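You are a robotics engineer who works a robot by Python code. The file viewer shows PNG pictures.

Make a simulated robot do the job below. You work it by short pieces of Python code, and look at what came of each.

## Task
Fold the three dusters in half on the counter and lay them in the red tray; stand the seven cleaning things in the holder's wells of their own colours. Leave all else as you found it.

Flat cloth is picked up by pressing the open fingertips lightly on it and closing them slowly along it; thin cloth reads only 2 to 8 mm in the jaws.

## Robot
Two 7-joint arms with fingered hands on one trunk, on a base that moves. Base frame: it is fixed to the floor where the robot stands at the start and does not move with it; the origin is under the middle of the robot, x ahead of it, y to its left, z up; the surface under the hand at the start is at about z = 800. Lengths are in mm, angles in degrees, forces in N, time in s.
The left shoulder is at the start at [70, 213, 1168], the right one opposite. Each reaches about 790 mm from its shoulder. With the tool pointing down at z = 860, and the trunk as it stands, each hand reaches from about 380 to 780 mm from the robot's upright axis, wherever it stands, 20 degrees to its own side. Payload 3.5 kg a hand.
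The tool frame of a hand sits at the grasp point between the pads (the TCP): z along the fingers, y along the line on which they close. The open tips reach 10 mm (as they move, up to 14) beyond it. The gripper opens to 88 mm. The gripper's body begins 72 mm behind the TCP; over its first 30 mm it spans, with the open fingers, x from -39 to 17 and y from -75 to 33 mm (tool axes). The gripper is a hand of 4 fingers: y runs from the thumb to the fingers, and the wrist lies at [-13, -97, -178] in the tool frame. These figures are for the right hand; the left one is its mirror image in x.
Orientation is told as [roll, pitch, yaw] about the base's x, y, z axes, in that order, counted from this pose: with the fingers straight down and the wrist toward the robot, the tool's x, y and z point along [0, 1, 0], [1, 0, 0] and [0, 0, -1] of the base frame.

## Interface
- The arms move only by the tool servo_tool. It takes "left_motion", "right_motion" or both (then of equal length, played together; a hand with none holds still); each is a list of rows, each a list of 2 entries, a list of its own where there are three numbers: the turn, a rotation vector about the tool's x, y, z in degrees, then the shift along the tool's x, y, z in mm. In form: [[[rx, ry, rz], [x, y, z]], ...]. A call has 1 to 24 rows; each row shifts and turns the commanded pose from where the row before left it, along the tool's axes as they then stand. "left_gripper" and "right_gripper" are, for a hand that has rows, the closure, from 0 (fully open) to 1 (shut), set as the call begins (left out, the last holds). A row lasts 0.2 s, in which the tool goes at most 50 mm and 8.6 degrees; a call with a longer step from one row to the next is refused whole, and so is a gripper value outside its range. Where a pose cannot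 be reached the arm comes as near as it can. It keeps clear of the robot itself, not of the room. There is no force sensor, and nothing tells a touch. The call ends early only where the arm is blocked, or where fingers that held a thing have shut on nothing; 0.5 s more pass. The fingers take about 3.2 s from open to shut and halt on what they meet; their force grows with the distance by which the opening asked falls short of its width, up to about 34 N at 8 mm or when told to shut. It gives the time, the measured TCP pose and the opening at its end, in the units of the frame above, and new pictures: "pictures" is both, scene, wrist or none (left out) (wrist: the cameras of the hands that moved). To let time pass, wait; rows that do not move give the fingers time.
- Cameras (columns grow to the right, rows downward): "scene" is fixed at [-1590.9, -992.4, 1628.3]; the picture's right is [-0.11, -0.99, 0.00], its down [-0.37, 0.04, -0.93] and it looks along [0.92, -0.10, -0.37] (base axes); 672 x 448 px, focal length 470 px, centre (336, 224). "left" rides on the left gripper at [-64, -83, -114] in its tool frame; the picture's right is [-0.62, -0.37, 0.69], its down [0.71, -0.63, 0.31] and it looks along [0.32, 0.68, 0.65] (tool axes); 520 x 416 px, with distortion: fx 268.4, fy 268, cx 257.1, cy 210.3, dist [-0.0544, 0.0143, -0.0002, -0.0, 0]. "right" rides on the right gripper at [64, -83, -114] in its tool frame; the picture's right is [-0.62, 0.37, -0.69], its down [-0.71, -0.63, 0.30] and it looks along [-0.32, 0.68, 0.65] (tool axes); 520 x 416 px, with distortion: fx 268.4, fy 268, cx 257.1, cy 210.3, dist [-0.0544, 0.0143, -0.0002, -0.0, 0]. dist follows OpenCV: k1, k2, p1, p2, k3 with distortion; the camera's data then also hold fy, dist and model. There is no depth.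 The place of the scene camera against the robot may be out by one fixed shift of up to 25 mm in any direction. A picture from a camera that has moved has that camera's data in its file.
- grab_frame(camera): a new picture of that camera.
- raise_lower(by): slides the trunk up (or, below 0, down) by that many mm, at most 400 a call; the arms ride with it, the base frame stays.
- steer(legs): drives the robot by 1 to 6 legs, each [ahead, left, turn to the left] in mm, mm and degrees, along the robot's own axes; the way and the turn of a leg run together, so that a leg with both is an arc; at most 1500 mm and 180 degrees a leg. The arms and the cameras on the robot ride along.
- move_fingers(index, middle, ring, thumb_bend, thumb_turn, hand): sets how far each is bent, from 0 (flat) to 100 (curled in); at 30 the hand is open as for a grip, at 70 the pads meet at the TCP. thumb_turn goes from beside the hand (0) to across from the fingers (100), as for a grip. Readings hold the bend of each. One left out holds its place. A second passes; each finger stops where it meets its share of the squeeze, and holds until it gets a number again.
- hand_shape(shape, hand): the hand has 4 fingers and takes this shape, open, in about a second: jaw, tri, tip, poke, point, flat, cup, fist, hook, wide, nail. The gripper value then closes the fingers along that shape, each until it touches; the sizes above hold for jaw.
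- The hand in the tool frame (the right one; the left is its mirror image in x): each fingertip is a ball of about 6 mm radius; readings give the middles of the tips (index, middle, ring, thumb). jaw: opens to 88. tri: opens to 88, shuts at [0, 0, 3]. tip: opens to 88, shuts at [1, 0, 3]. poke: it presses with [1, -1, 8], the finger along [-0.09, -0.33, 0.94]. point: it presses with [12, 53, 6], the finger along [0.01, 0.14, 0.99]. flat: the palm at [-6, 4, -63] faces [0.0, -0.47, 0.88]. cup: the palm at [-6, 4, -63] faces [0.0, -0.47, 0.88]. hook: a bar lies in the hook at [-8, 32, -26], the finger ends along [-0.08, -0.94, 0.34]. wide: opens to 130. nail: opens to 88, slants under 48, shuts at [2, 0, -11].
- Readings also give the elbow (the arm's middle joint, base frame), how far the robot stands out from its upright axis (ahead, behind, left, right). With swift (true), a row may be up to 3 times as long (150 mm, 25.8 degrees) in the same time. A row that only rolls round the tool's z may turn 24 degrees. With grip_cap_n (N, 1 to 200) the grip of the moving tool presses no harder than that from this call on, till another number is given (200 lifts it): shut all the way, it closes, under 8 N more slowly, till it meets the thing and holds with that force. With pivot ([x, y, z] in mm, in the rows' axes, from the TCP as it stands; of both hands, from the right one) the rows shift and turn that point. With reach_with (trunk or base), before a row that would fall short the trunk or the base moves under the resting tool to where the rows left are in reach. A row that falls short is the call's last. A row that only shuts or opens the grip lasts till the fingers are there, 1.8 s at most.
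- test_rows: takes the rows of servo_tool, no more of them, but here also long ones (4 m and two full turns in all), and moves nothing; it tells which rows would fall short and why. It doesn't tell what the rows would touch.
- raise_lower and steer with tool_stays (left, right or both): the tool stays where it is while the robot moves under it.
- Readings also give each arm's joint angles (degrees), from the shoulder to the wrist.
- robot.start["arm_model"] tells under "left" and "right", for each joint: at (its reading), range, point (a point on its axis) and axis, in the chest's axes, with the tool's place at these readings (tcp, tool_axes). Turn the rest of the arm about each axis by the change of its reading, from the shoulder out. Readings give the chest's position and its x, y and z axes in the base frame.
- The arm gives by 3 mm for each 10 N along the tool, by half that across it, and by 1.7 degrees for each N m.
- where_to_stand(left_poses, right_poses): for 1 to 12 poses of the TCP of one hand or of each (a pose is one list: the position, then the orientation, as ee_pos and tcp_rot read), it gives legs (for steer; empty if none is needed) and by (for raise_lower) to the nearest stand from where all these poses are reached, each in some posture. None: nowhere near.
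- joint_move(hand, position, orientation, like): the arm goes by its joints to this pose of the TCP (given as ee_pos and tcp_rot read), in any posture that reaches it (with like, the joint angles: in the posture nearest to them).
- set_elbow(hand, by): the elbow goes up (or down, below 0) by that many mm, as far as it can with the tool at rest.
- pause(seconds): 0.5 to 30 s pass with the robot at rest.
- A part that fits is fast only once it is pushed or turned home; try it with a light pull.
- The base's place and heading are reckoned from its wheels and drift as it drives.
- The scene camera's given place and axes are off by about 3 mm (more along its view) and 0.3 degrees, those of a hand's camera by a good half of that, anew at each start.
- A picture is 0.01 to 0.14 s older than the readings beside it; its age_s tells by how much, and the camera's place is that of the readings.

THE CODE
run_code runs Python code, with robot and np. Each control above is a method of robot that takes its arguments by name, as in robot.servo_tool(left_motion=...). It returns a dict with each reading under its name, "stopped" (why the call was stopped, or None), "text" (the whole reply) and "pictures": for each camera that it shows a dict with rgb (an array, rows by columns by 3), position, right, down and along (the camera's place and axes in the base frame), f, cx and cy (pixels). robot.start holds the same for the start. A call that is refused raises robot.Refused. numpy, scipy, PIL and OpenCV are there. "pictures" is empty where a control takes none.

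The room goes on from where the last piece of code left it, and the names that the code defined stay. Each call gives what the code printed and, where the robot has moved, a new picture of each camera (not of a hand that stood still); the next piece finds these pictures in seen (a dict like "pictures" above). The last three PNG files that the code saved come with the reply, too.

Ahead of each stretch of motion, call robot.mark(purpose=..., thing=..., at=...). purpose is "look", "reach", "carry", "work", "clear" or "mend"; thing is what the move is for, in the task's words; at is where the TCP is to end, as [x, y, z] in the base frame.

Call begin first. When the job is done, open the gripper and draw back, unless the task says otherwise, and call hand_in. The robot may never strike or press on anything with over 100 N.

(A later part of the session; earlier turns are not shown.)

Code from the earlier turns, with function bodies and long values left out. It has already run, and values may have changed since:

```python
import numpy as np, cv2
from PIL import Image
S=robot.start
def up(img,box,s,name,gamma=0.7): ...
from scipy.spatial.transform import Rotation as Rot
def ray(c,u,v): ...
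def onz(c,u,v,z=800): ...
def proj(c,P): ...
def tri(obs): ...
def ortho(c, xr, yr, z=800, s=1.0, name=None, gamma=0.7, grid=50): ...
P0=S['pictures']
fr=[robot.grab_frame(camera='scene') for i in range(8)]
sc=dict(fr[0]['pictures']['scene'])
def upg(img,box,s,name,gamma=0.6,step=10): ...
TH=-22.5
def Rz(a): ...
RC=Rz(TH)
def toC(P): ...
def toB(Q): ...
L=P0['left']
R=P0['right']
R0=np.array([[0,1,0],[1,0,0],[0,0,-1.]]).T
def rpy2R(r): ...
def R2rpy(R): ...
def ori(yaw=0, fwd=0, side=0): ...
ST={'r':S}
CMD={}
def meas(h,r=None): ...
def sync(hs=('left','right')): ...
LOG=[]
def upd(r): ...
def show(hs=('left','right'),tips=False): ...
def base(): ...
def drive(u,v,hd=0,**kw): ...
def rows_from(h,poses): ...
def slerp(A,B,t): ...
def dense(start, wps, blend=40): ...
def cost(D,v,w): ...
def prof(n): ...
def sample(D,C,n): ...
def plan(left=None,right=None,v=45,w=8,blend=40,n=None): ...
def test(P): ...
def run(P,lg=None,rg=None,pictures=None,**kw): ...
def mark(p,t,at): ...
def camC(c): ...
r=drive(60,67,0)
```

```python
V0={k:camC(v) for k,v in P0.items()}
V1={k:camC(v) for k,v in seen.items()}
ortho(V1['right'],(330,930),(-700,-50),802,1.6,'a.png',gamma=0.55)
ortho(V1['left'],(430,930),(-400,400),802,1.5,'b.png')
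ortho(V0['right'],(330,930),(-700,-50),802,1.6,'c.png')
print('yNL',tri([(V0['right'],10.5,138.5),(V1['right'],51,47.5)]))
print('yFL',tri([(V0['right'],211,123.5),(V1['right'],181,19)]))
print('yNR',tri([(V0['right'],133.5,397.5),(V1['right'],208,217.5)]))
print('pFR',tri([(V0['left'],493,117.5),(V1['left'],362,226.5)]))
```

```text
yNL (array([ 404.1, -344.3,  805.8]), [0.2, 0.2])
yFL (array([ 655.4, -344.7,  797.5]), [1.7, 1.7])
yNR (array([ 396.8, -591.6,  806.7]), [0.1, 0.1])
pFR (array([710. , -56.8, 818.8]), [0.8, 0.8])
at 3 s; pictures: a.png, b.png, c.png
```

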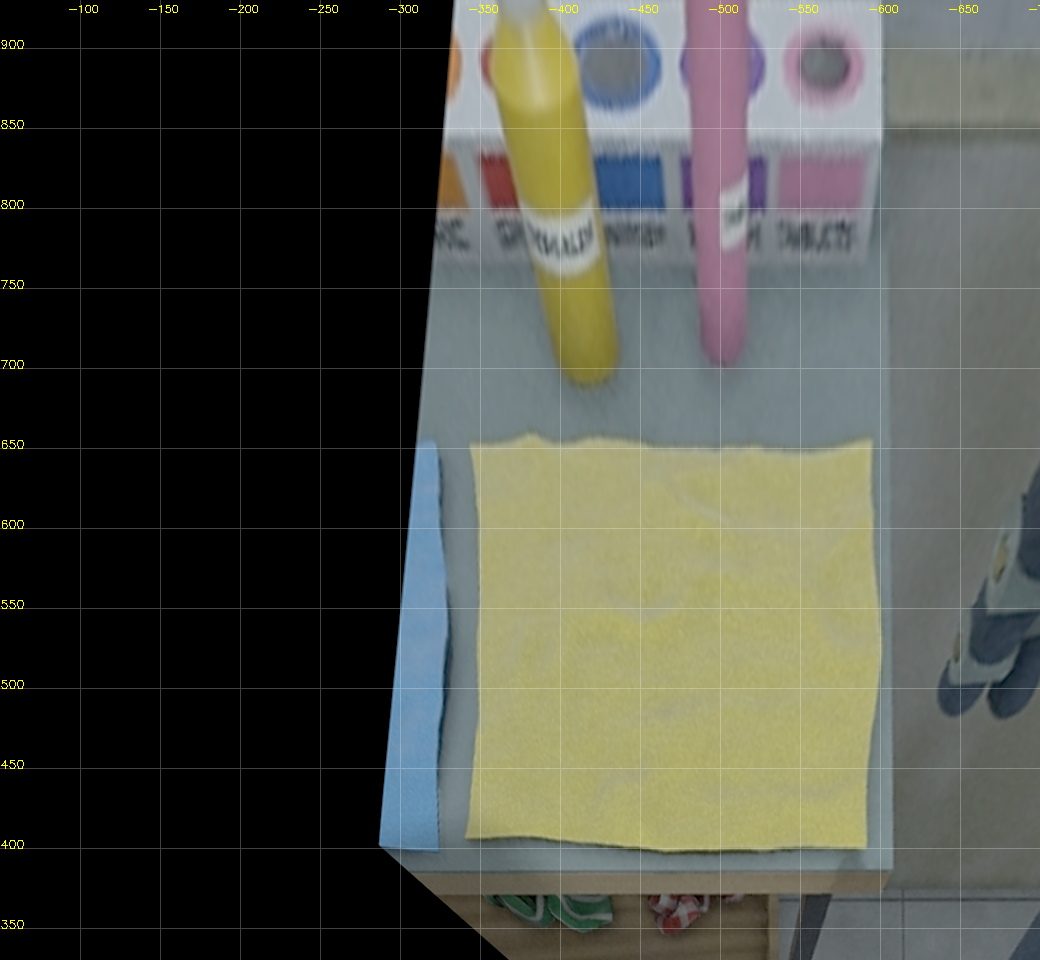

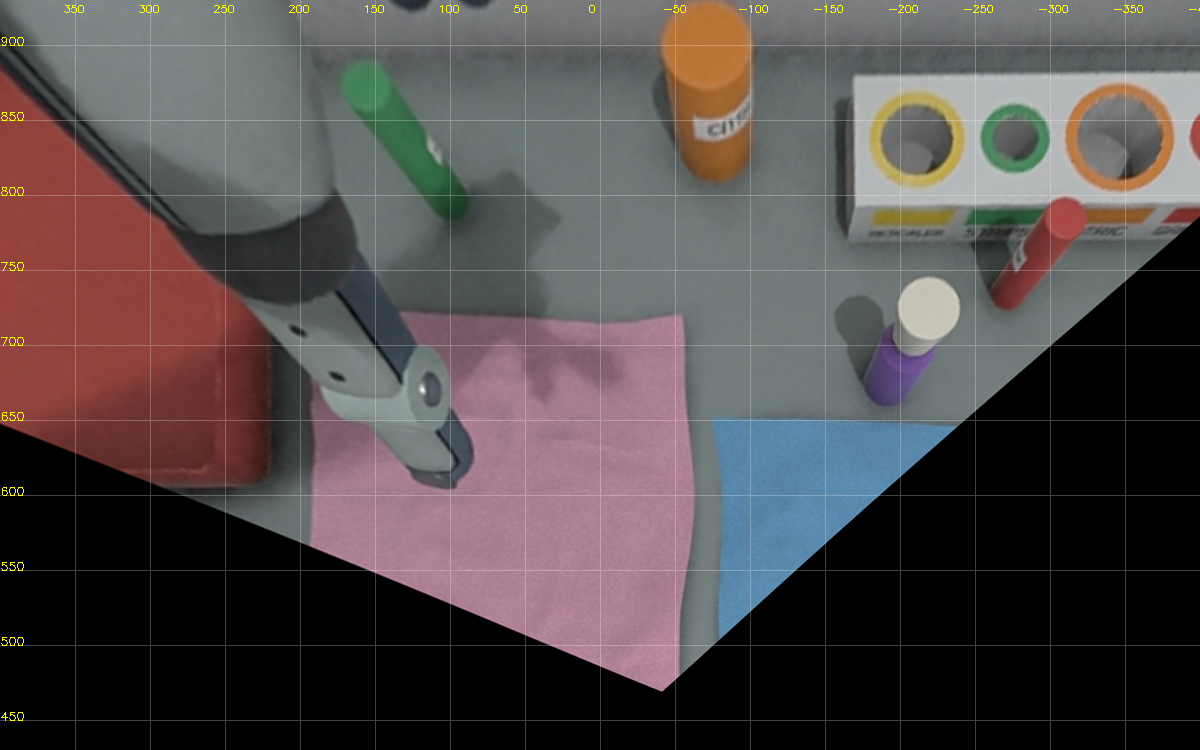

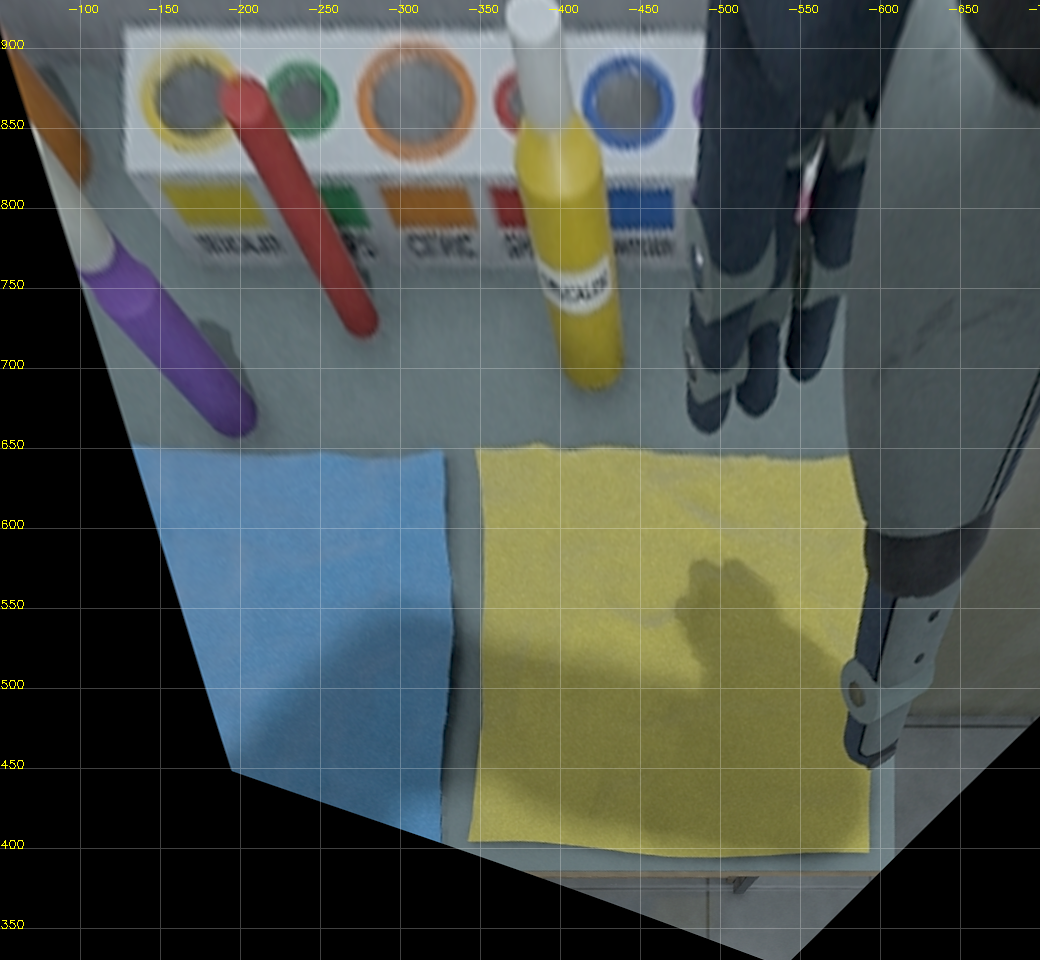

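```python
OL=ori(-8);OR=ori(8)
P=plan(left=[([660,150,960],OL),([684,161,850],OL)],right=[([520,-200,965],ori(4)),([650,-35,930],OR),([684,-24,850],OR)],blend=80)
t=test(P)
```

```text
18 rows: every row is in reach
left fingertips at the last pose, as now bent (base frame): [[732.0, -141.0, 849.0], [740.0, -130.0, 848.0], [747.0, -118.0, 851.0], [649.0, -87.0, 850.0]]
right fingertips at the last pose, as now bent (base frame): [[671.0, -291.0, 849.0], [668.0, -304.0, 848.0], [665.0, -318.0, 851.0], [574.0, -271.0, 850.0]]
at 3 s; pictures: scene
```

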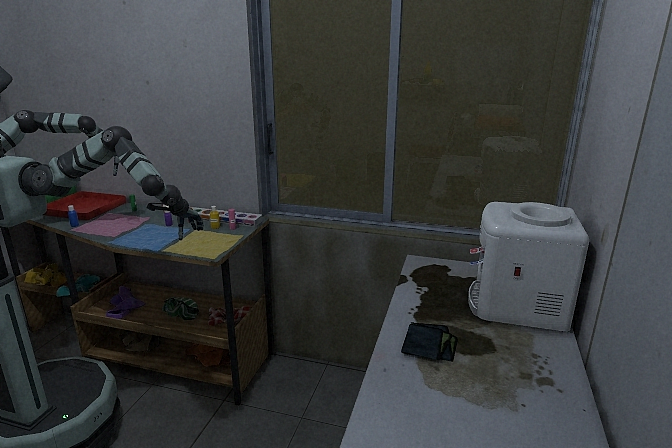

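```python
mark('reach','pink duster',[684,161,850])
r=run(P,lg=0.57,rg=0.57); show(tips=True); print(r['text'])
```

```text
left pos [682.5 161.8 851.2] rpy [-0.3  0.1 -7.8] err [-1.5  0.8  1.2] w 38.4 bend [53.0, 53.0, 53.0, 52.0, 100.0] q [100.  17.  53.  79.  37.  15. -35.]
   tips [[-4.9, 25.1, 3.0], [8.6, 24.4, 2.8], [23.0, 24.7, -0.1], [0.7, -24.4, 2.0]]
right pos [683.6 -24.  851.5] rpy [-0.2 -0.2  7.9] err [-0.4 -0.   1.5] w 38.4 bend [53.0, 53.0, 53.0, 51.0, 100.0] q [115. -12.   5.  82.   3.   5.   4.]
   tips [[5.1, 24.9, 2.9], [-8.5, 25.0, 3.7], [-23.7, 25.3, -0.9], [0.4, -24.5, 2.1]]
t: 7.6
left_ee_pos: [692.5, -111.7, 851.2]
left_tcp_rot: [-0.3, 0.1, -30.3]
left_width: 38.4
left_shape: jaw
left_bend: [53.0, 53.0, 53.0, 52.0, 100.0]
left_fingertips: [[-4.9, 25.1, 3.0], [8.6, 24.4, 2.8], [23.0, 24.7, -0.1], [0.7, -24.4, 2.0]]
left_joint angles: [100.0, 17.4, 52.7, 79.1, 36.6, 15.2, -34.7]
left_elbow: [517.9, 156.9, 1202.1]
right_ee_pos: [622.4, -283.8, 851.5]
right_tcp_rot: [-0.2, -0.2, -14.6]
right_width: 38.4
right_shape: jaw
right_bend: [53.0, 53.0, 53.0, 51.0, 100.0]
right_fingertips: [[5.1, 24.9, 2.9], [-8.5, 25.0, 3.7], [-23.7, 25.3, -0.9], [0.4, -24.5, 2.1]]
right_joint angles: [114.7, -12.0, 5.0, 81.5, 3.0, 4.7, 4.4]
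right_elbow: [342.1, -234.0, 1262.9]
left joints allow a turn about the tool's z of: [80.0, -60.0]
right joints allow a turn about the tool's z of: [50.0, -80.0]
trunk travel left (down, up): [-732.0, 108.0]
robot x, y, heading: [77.4, 37.4, -22.4]
stands out: [680.0, 260.0, 360.0, 280.0]
chest position: [85.6, 34.1, 1168.9]
chest axes: [[0.9241, -0.382, -0.0041], [0.382, 0.9242, -0.0003], [0.0039, -0.0013, 1.0]]
at 8 s; pictures: scene, right, left
```

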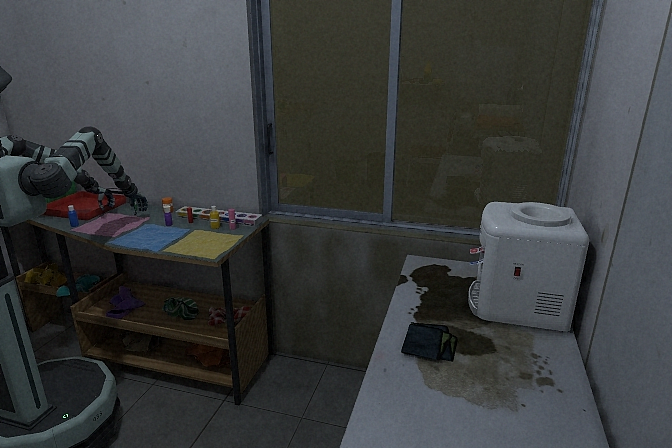

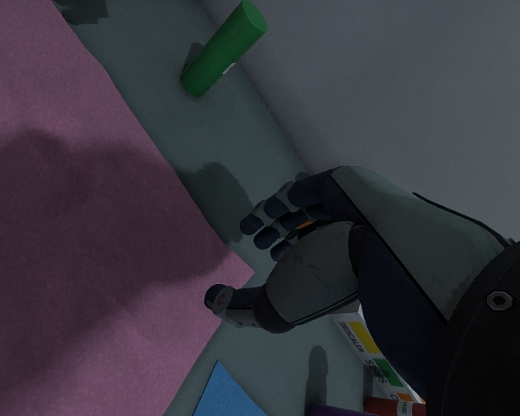

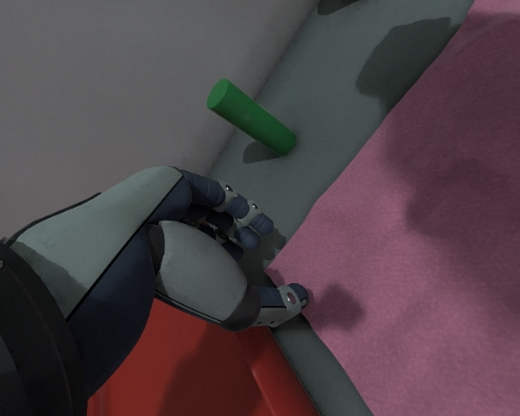

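```python
def views(): return {k:camC(v) for k,v in seen.items()}
def orthom(c,xr,yr,z,s,name,pts=(),gamma=0.6,grid=20):
    im=ortho(c,xr,yr,z,s,None,gamma,grid)
    for p in pts: cv2.circle(im,(int((yr[1]-p[1])*s),int((xr[1]-p[0])*s)),int(6*s),(0,255,255),1)
    if name: Image.fromarray(im).save(name)
    return im
def tipsW(h,pose=None):
    p,Rm=pose or meas(h); return [p+Rm@np.array(t) for t in ST['r'][h+'_fingertips']]
V2=views()
orthom(V2['left'],(560,840),(-80,260),803,3,'a.png',tipsW('left'))
orthom(V2['right'],(560,840),(-130,210),803,3,'b.png',tipsW('right'))
print('pFR',tri([(V0['left'],493,117.5),(V1['left'],362,226.5),(V2['right'],255.5,270.5)]))
print('pFL',tri([(V0['left'],323.5,203.5),(V2['left'],267,270.5)]))
print('bFL',tri([(V1['left'],408,249.5),(V2['right'],217,360)]))
```

```text
pFR (array([712.6, -56. , 817.1]), [2.6, 0.8, 3.4])
pFL (array([722.3, 194.5, 799.5]), [1.3, 1.3])
bFL (array([653.1, -77.2, 800.8]), [2.6, 2.6])
at 8 s; pictures: a.png, b.png
```

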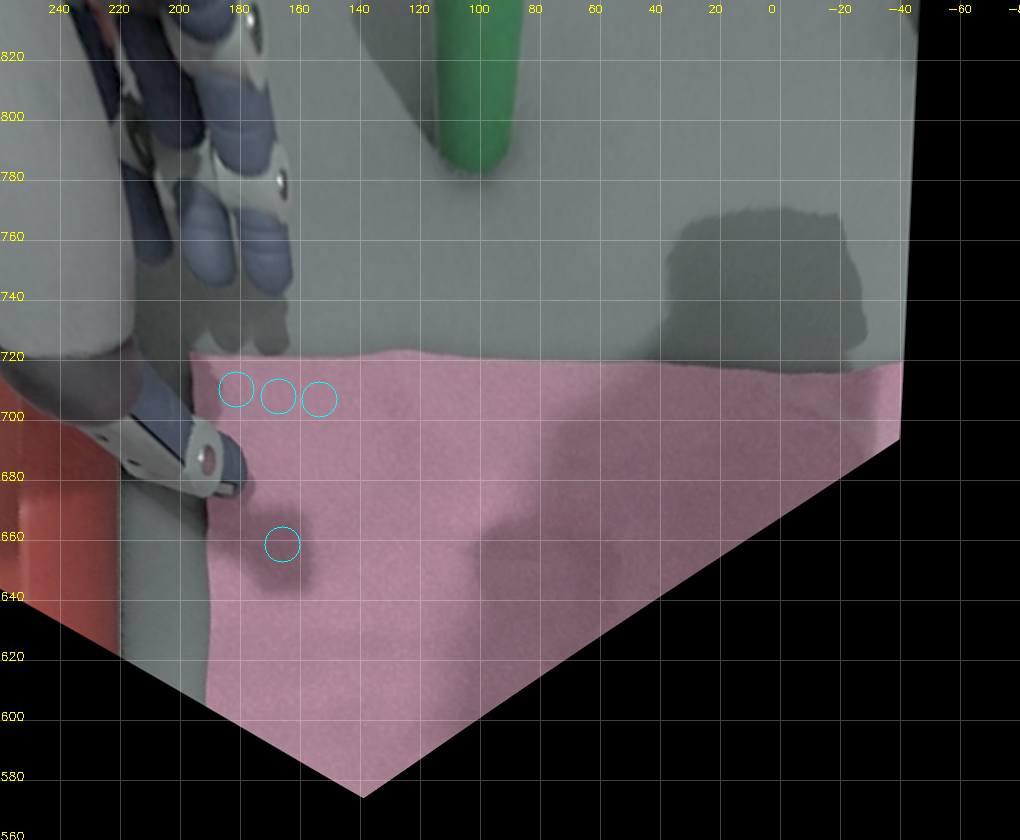

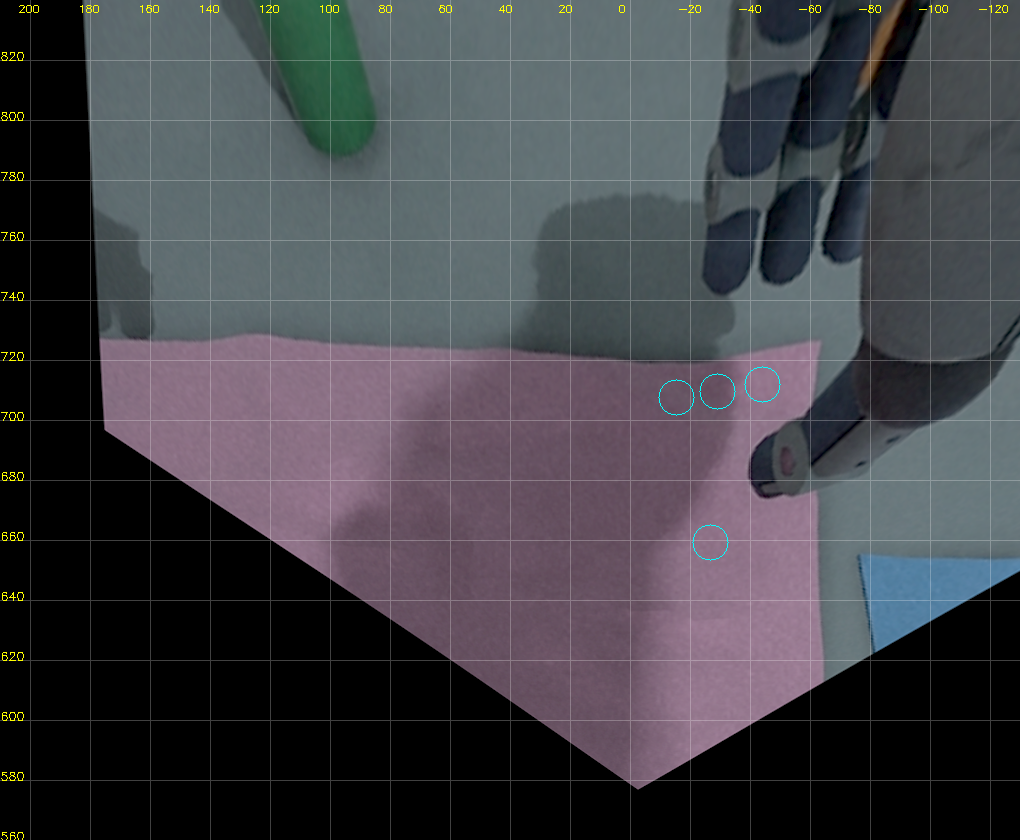

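```python
mark('reach','pink duster',[689,162,811])
r=run(plan(left=[([689,162,811],OL)],right=[([689,-27,811],OR)],v=15)); show(tips=True)
```

```text
left pos [688.4 162.1 810.9] rpy [-0.3  0.1 -7.8] err [-0.6  0.1 -0.1] w 38.4 bend [53.0, 53.0, 53.0, 52.0, 100.0] q [ 95.  15.  50.  73.  32.  15. -36.]
   tips [[-4.9, 25.1, 3.0], [8.6, 24.4, 2.8], [23.0, 24.7, -0.1], [0.7, -24.4, 2.0]]
right pos [688.4 -27.2 812. ] rpy [-0.3 -0.2  7.9] err [-0.6 -0.2  1. ] w 38.4 bend [53.0, 53.0, 53.0, 51.0, 100.0] q [108. -12.   4.  76.   3.   6.   4.]
   tips [[5.1, 24.9, 2.9], [-8.5, 25.0, 3.7], [-23.7, 25.3, -0.9], [0.4, -24.5, 2.1]]
at 9 s; pictures: scene, right, left
```

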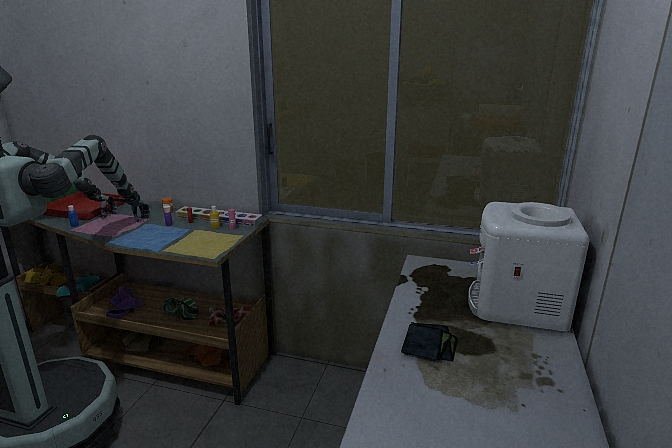

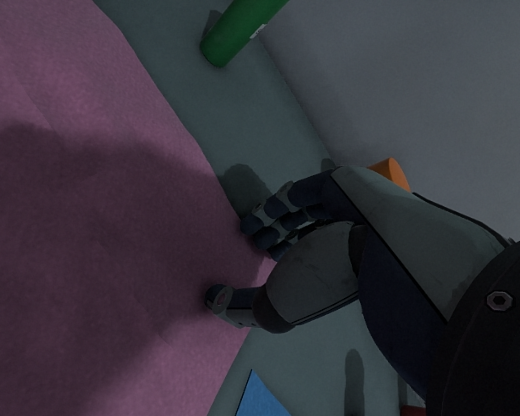

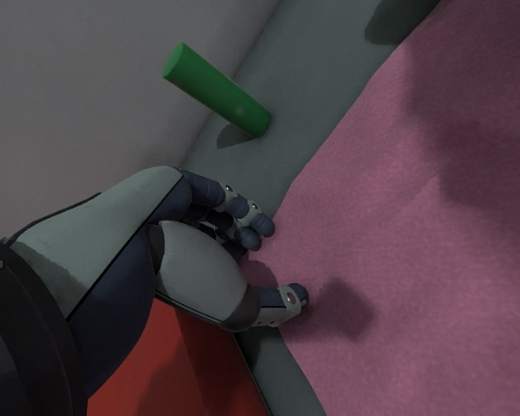

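```python
V3=views()
def gray(c,xr,yr,z,s):
    im=ortho(c,xr,yr,z,s,None,1.0,0).astype(np.float32).mean(2)
    im=np.log(im+5)
    return cv2.GaussianBlur(im,(0,0),0.8)-cv2.GaussianBlur(im,(0,0),4)
def sweep(a,b,xr,yr,zs,s=1.5):
    out=[]
    for z in zs:
        A=gray(a,xr,yr,z,s);B=gray(b,xr,yr,z,s); A-=A.mean();B-=B.mean()
        out.append((A*B).sum()/np.sqrt((A*A).sum()*(B*B).sum()))
    i=int(np.argmax(out)); return float(zs[i]),round(float(out[i]),2)
zs=np.arange(790,820,0.5)
for nm,xr,yr in [('cloth',(650,705),(110,140)),('cloth',(650,705),(40,100)),('edge',(705,740),(60,140)),('blueedge',(620,680),(180,215)),('green',(770,800),(80,125))]:
    print('L',nm,sweep(V2['left'],V3['left'],xr,yr,zs))
for nm,xr,yr in [('cloth',(650,705),(0,40)),('cloth',(650,705),(40,100)),('edge',(705,740),(0,100)),('blue',(630,670),(-100,-66)),('green',(770,800),(80,125))]:
    print('R',nm,sweep(V2['right'],V3['right'],xr,yr,zs))
upg(V3['left']['rgb'],(200,170,380,350),5,'a.png');upg(V3['right']['rgb'],(150,170,330,350),5,'b.png')
```

```text
L cloth (802.5, 0.77)
L cloth (806.5, 0.53)
L edge (803.5, 0.71)
L blueedge (793.0, 0.16)
L green (798.5, 0.84)
R cloth (800.5, 0.57)
R cloth (806.5, 0.08)
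R edge (803.0, 0.61)
R blue (802.0, 0.14)
R green (797.5, 0.83)
at 9 s; pictures: a.png, b.png
```

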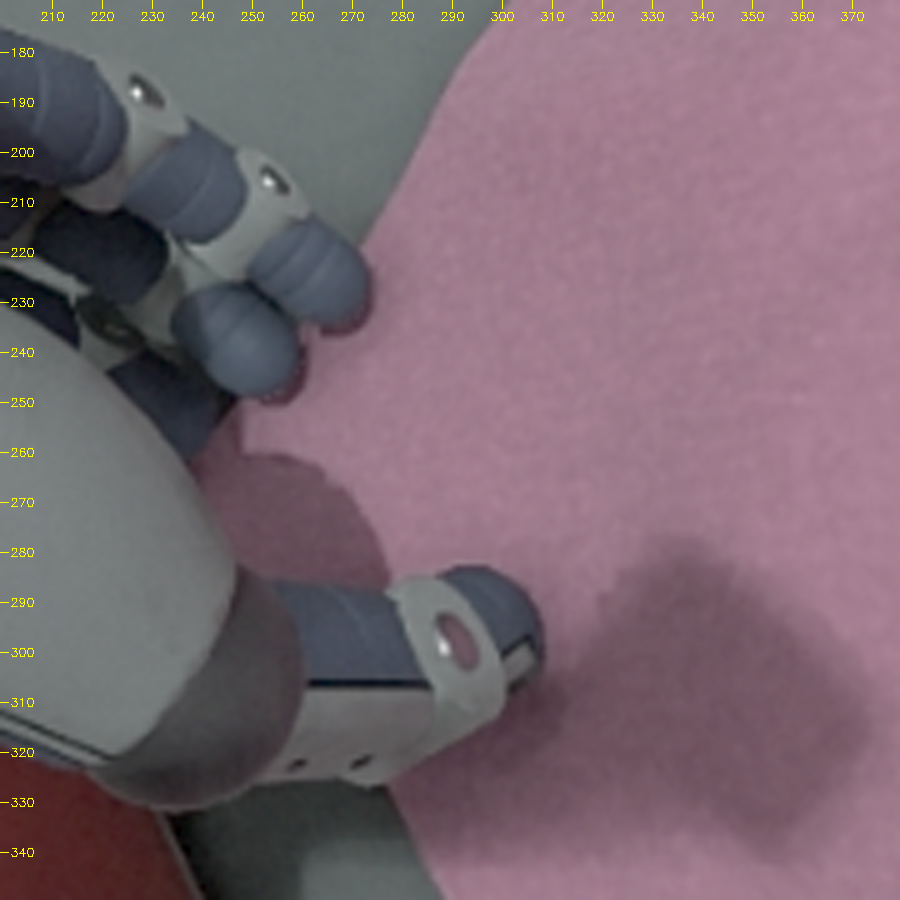

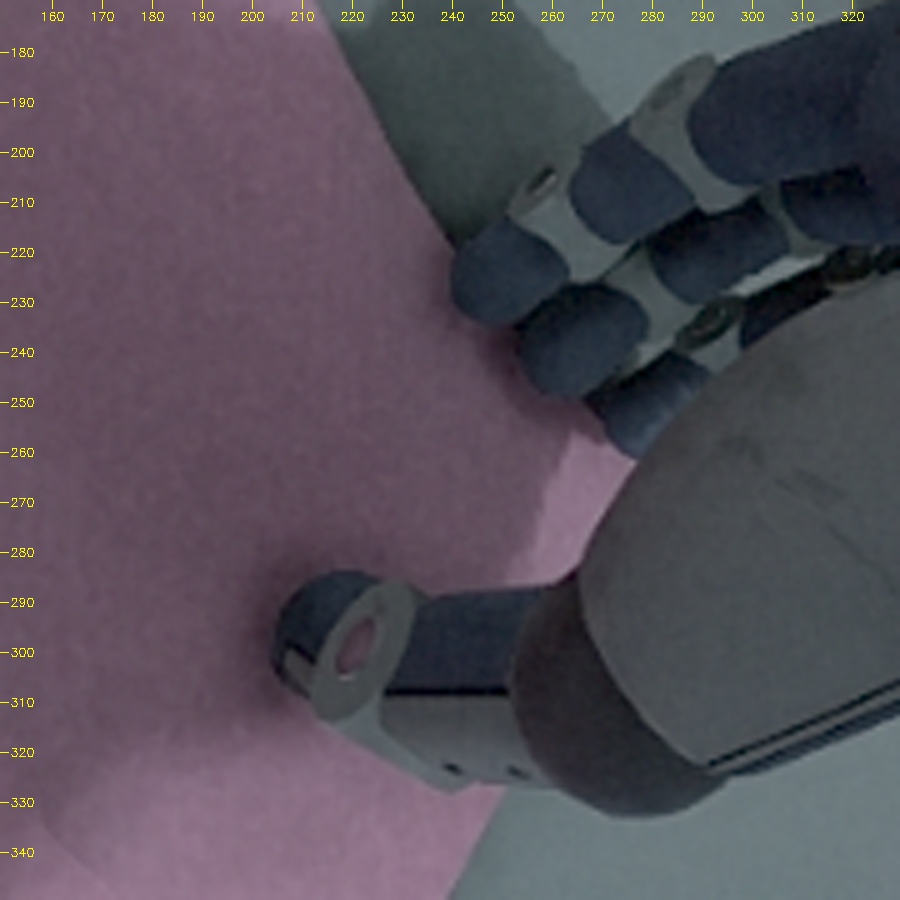

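```python
r=run(plan(left=[([689,162,806],OL)],right=[([689,-27,805.5],OR)],v=5)); show(tips=True)
```

```text
left pos [687.9 163.  808.6] rpy [-0.3 -0.1 -7.7] err [-1.1  1.   2.6] w 38.4 bend [53.0, 53.0, 53.0, 52.0, 100.0] q [ 94.  15.  50.  73.  32.  15. -37.]
   tips [[-4.9, 25.1, 3.0], [8.6, 24.4, 2.8], [23.0, 24.7, -0.1], [0.7, -24.4, 2.0]]
right pos [689.  -26.8 810.5] rpy [-0.3 -0.5  7.9] err [-0.   0.2  5. ] w 38.4 bend [53.0, 53.0, 53.0, 51.0, 100.0] q [107. -12.   4.  75.   3.   6.   4.]
   tips [[4.6, 24.2, 2.6], [-8.5, 25.0, 3.7], [-23.7, 25.3, -0.9], [0.4, -24.5, 2.1]]
at 9 s; pictures: scene
```

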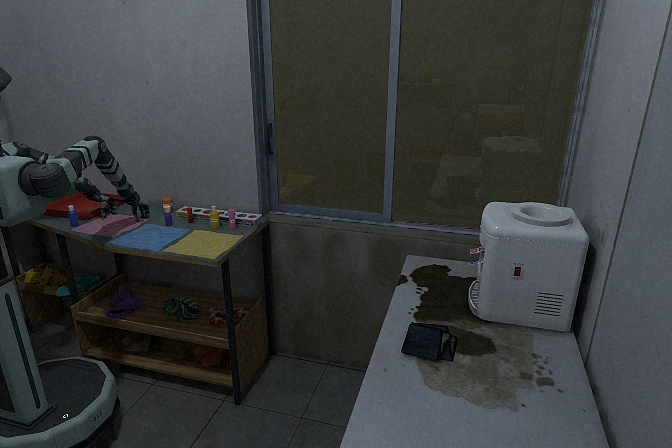

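```python
mark('work','pink duster',[689,162,807])
OL2=ori(-8,1.3);OR2=ori(8,1.3)
P={'left':[(np.array([689,162,806.5]),OL2)]*8,'right':[(np.array([689,-27,807.5]),OR2)]*8}
r=run(P,lg=1,rg=1); show(tips=True); print(r['t'])
```

```text
left pos [686.8 162.2 808.9] rpy [-0.2 -1.1 -8.3] err [-2.2  0.2  2.4] w 6.0 bend [73.0, 72.0, 72.0, 60.0, 100.0] q [ 94.  15.  50.  74.  30.  17. -37.]
   tips [[-3.4, -3.1, 0.7], [8.3, -1.4, 2.1], [22.5, -1.4, 1.2], [-0.3, -18.4, 2.4]]
right pos [689.  -26.8 811.5] rpy [-0.2 -1.4  7.8] err [-0.   0.2  4. ] w 0.0 bend [71.0, 71.0, 72.0, 69.0, 100.0] q [107. -12.   4.  76.   3.   8.   4.]
   tips [[4.6, -0.2, 2.9], [-8.6, 1.9, 3.8], [-22.1, -1.6, 1.6], [-0.5, -9.2, 2.8]]
11.3
at 11 s; pictures: scene, right, left
```

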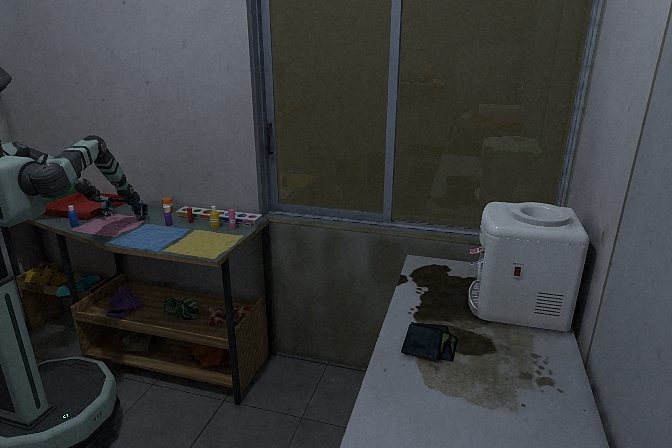

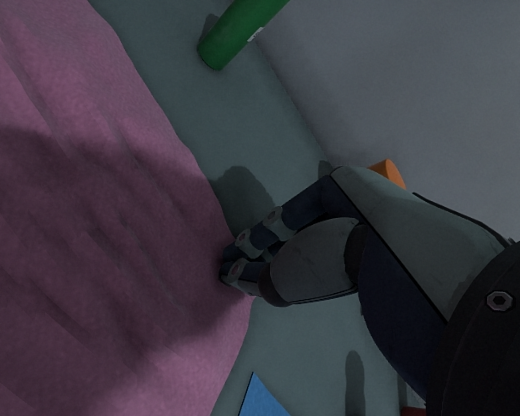

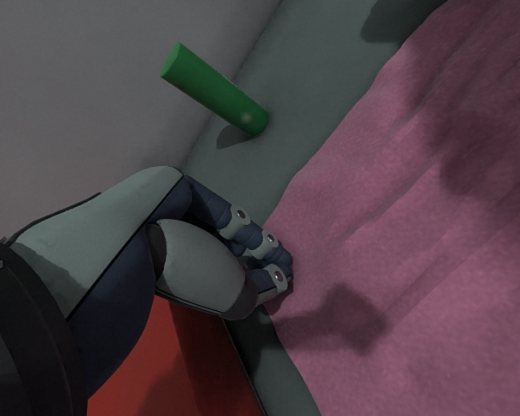

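```python
V4=views()
upg(V4['left']['rgb'],(200,170,380,350),5,'a.png');upg(V4['right']['rgb'],(150,170,330,350),5,'b.png',0.45)
print(r['text'])
```

```text
t: 11.3
left_ee_pos: [696.6, -113.0, 808.9]
left_tcp_rot: [-0.2, -1.1, -30.8]
left_width: 6.0
left_shape: jaw
left_bend: [73.0, 72.0, 72.0, 60.0, 100.0]
left_fingertips: [[-3.4, -3.1, 0.7], [8.3, -1.4, 2.1], [22.5, -1.4, 1.2], [-0.3, -18.4, 2.4]]
left_joint angles: [94.5, 15.4, 49.9, 74.1, 30.4, 16.9, -37.0]
left_elbow: [517.9, 147.0, 1173.0]
right_ee_pos: [626.3, -288.4, 811.5]
right_tcp_rot: [-0.2, -1.4, -14.7]
right_width: 0.0
right_shape: jaw
right_bend: [71.0, 71.0, 72.0, 69.0, 100.0]
right_fingertips: [[4.6, -0.2, 2.9], [-8.6, 1.9, 3.8], [-22.1, -1.6, 1.6], [-0.5, -9.2, 2.8]]
right_joint angles: [107.1, -11.7, 3.8, 76.0, 3.1, 7.7, 3.7]
right_elbow: [351.0, -238.9, 1226.2]
left joints allow a turn about the tool's z of: [80.0, -50.0]
right joints allow a turn about the tool's z of: [60.0, -70.0]
trunk travel left (down, up): [-732.0, 108.0]
robot x, y, heading: [77.4, 37.4, -22.4]
stands out: [660.0, 260.0, 350.0, 280.0]
chest position: [84.3, 34.5, 1168.8]
chest axes: [[0.9241, -0.382, -0.0029], [0.382, 0.9242, -0.0004], [0.0029, -0.0007, 1.0]]
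at 11 s; pictures: a.png, b.png
```

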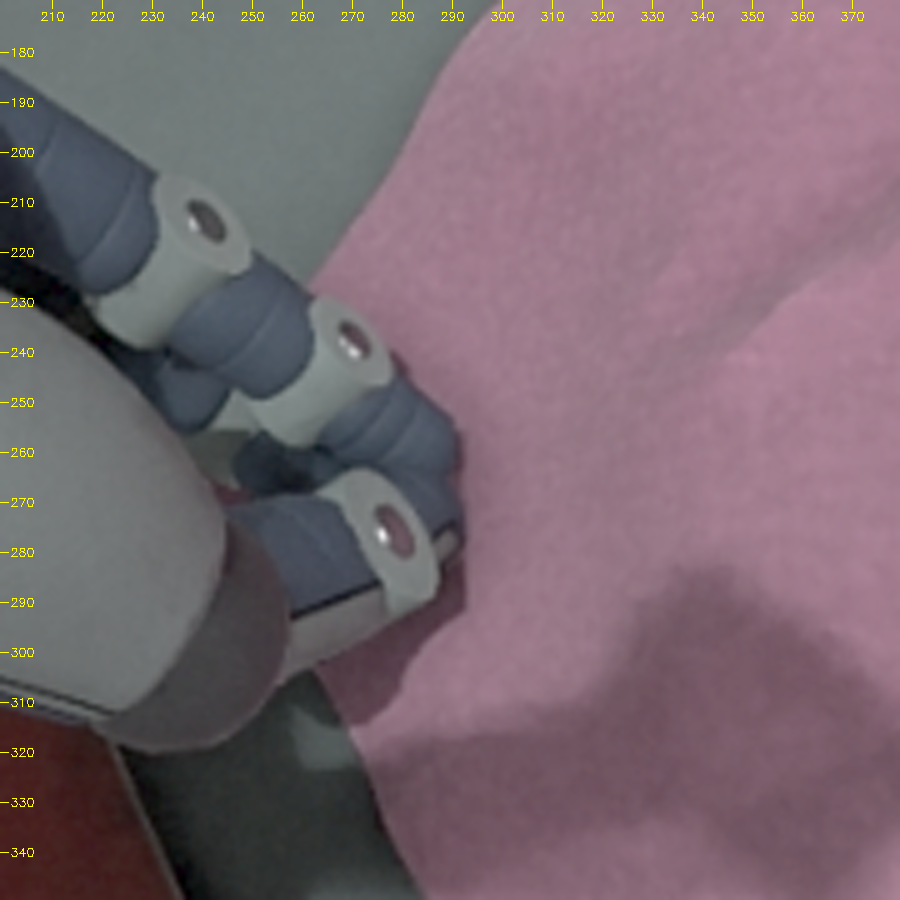

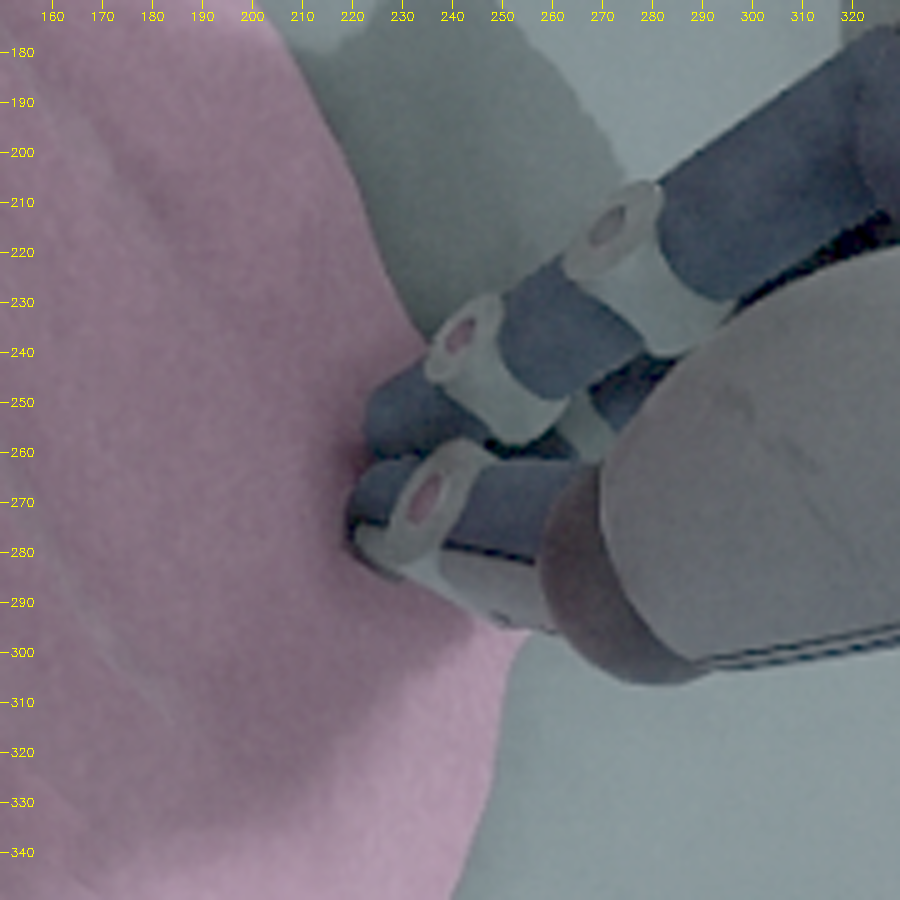

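```python
mark('work','pink duster',[683,162,845])
r=run(plan(left=[([683,162,845],OL2)],right=[([683,-27,846],OR2)],v=10)); show(tips=True)
```

```text
STOPPED stopped in row 2 (left hand): the held thing left the tool; the commanded pose is now the measured one
t: 11.9
left_ee_pos: [697.7, -113.3, 811.2]
left_tcp_rot: [-0.2, -1.3, -30.8]
left_width: 0.0
left_shape: jaw
left_bend: [71.0, 72.0, 72.0, 68.0, 100.0]
left_fingertips: [[-4.9, 0.6, 2.7], [9.1, -0.7, 4.6], [23.2, -1.8, 0.1], [1.1, -7.8, 2.3]]
left_joint angles: [95.0, 15.7, 49.9, 74.8, 30.5, 17.2, -36.8]
left_elbow: [517.9, 148.1, 1175.0]
right_ee_pos: [625.0, -288.0, 812.6]
right_tcp_rot: [-0.2, -1.0, -14.6]
right_width: 0.0
right_shape: jaw
right_bend: [71.0, 71.0, 72.0, 70.0, 100.0]
right_fingertips: [[5.8, -0.4, 2.4], [-9.3, 0.3, 4.2], [-22.1, -1.6, 1.6], [-1.6, -2.1, 3.0]]
right_joint angles: [107.7, -11.8, 3.9, 76.8, 3.1, 7.6, 3.8]
right_elbow: [350.1, -239.2, 1228.9]
left joints allow a turn about the tool's z of: [80.0, -60.0]
right joints allow a turn about the tool's z of: [60.0, -70.0]
trunk travel left (down, up): [-732.0, 108.0]
robot x, y, heading: [77.4, 37.4, -22.4]
stands out: [660.0, 260.0, 350.0, 280.0]
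chest position: [85.9, 34.0, 1168.8]
chest axes: [[0.9241, -0.3821, -0.0044], [0.3821, 0.9241, -0.0003], [0.0042, -0.0013, 1.0]]
stopped in row 2 (left hand): the held thing left the tool; the commanded pose is now the measured one
Traceback (most recent call last):
  File "code15", line 3, in <module>
    r=run(plan(left=[([683,162,845],OL2)],right=[([683,-27,846],OR2)],v=10)); show(tips=True)
  File "code5", line 92, in run
    sync(list(P)); print(r['text']); raise RuntimeError('stopped')
                                     ^^^^^^^^^^^^^^^^^^^^^^^^^^^^^
RuntimeError: stopped
at 12 s; pictures: scene, left
```

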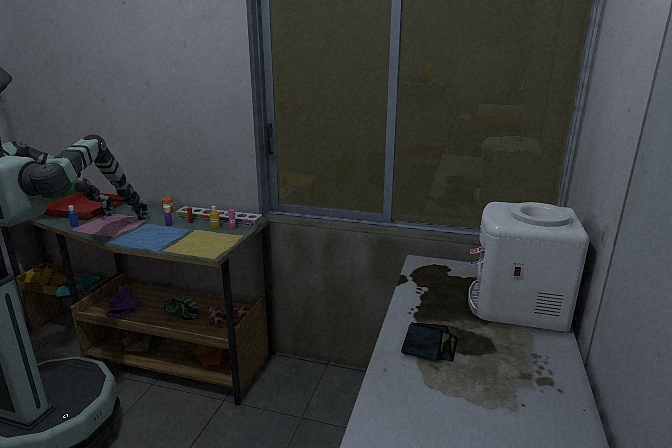

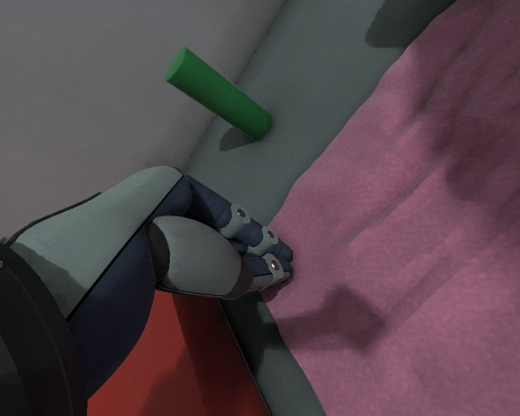

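```python
r=run(plan(left=[([686,162,835],OL2)],right=[([686,-27,836],OR2)],v=10)); show(tips=True)
```

```text
left pos [685.3 161.7 835.4] rpy [-0.2 -1.3 -8.2] err [-0.7 -0.3  0.4] w 0.0 bend [70.0, 71.0, 71.0, 70.0, 100.0] q [ 98.  17.  51.  78.  33.  17. -35.]
   tips [[-6.1, 2.8, 4.5], [10.5, 1.7, 3.2], [23.1, 2.9, -0.1], [1.6, -3.2, 2.2]]
right pos [684.9 -27.2 836.3] rpy [-0.2 -1.1  7.9] err [-1.1 -0.2  0.3] w 0.0 bend [72.0, 73.0, 71.0, 70.0, 100.0] q [112. -12.   4.  80.   3.   7.   4.]
   tips [[9.1, 0.5, 0.6], [-9.0, -1.1, -1.0], [-23.0, 3.3, 1.0], [-0.1, 6.8, -0.3]]
at 16 s; pictures: scene, right, left
```

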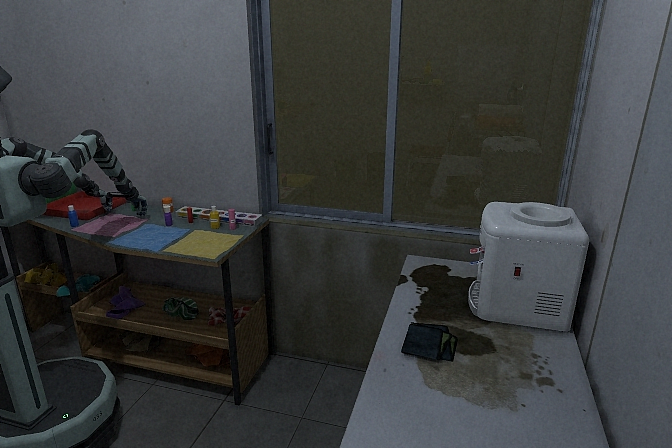

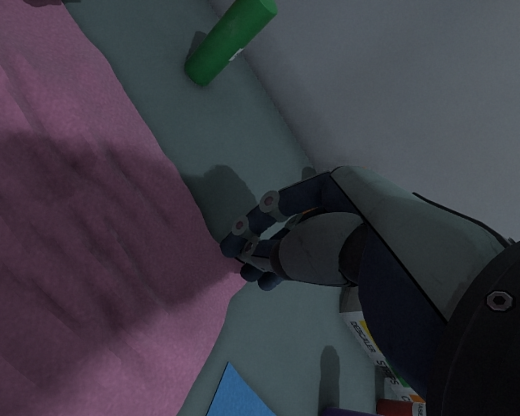

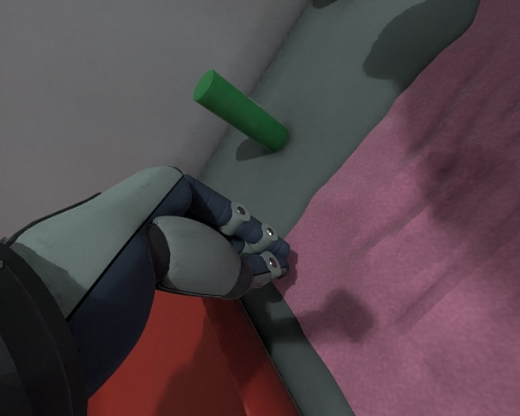

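```python
V5=views()
a=upg(V5['left']['rgb'],(200,170,380,350),3.5,None);b=upg(V5['right']['rgb'],(150,170,330,350),3.5,None,0.45)
Image.fromarray(np.hstack([a,b])).save('a.png')
orthom(V5['left'],(560,840),(-80,260),802,3,'b.png',tipsW('left'))
orthom(V5['right'],(560,840),(-130,210),802,3,'c.png',tipsW('right'),gamma=0.45)
```

```text
at 16 s; pictures: a.png, b.png, c.png
```

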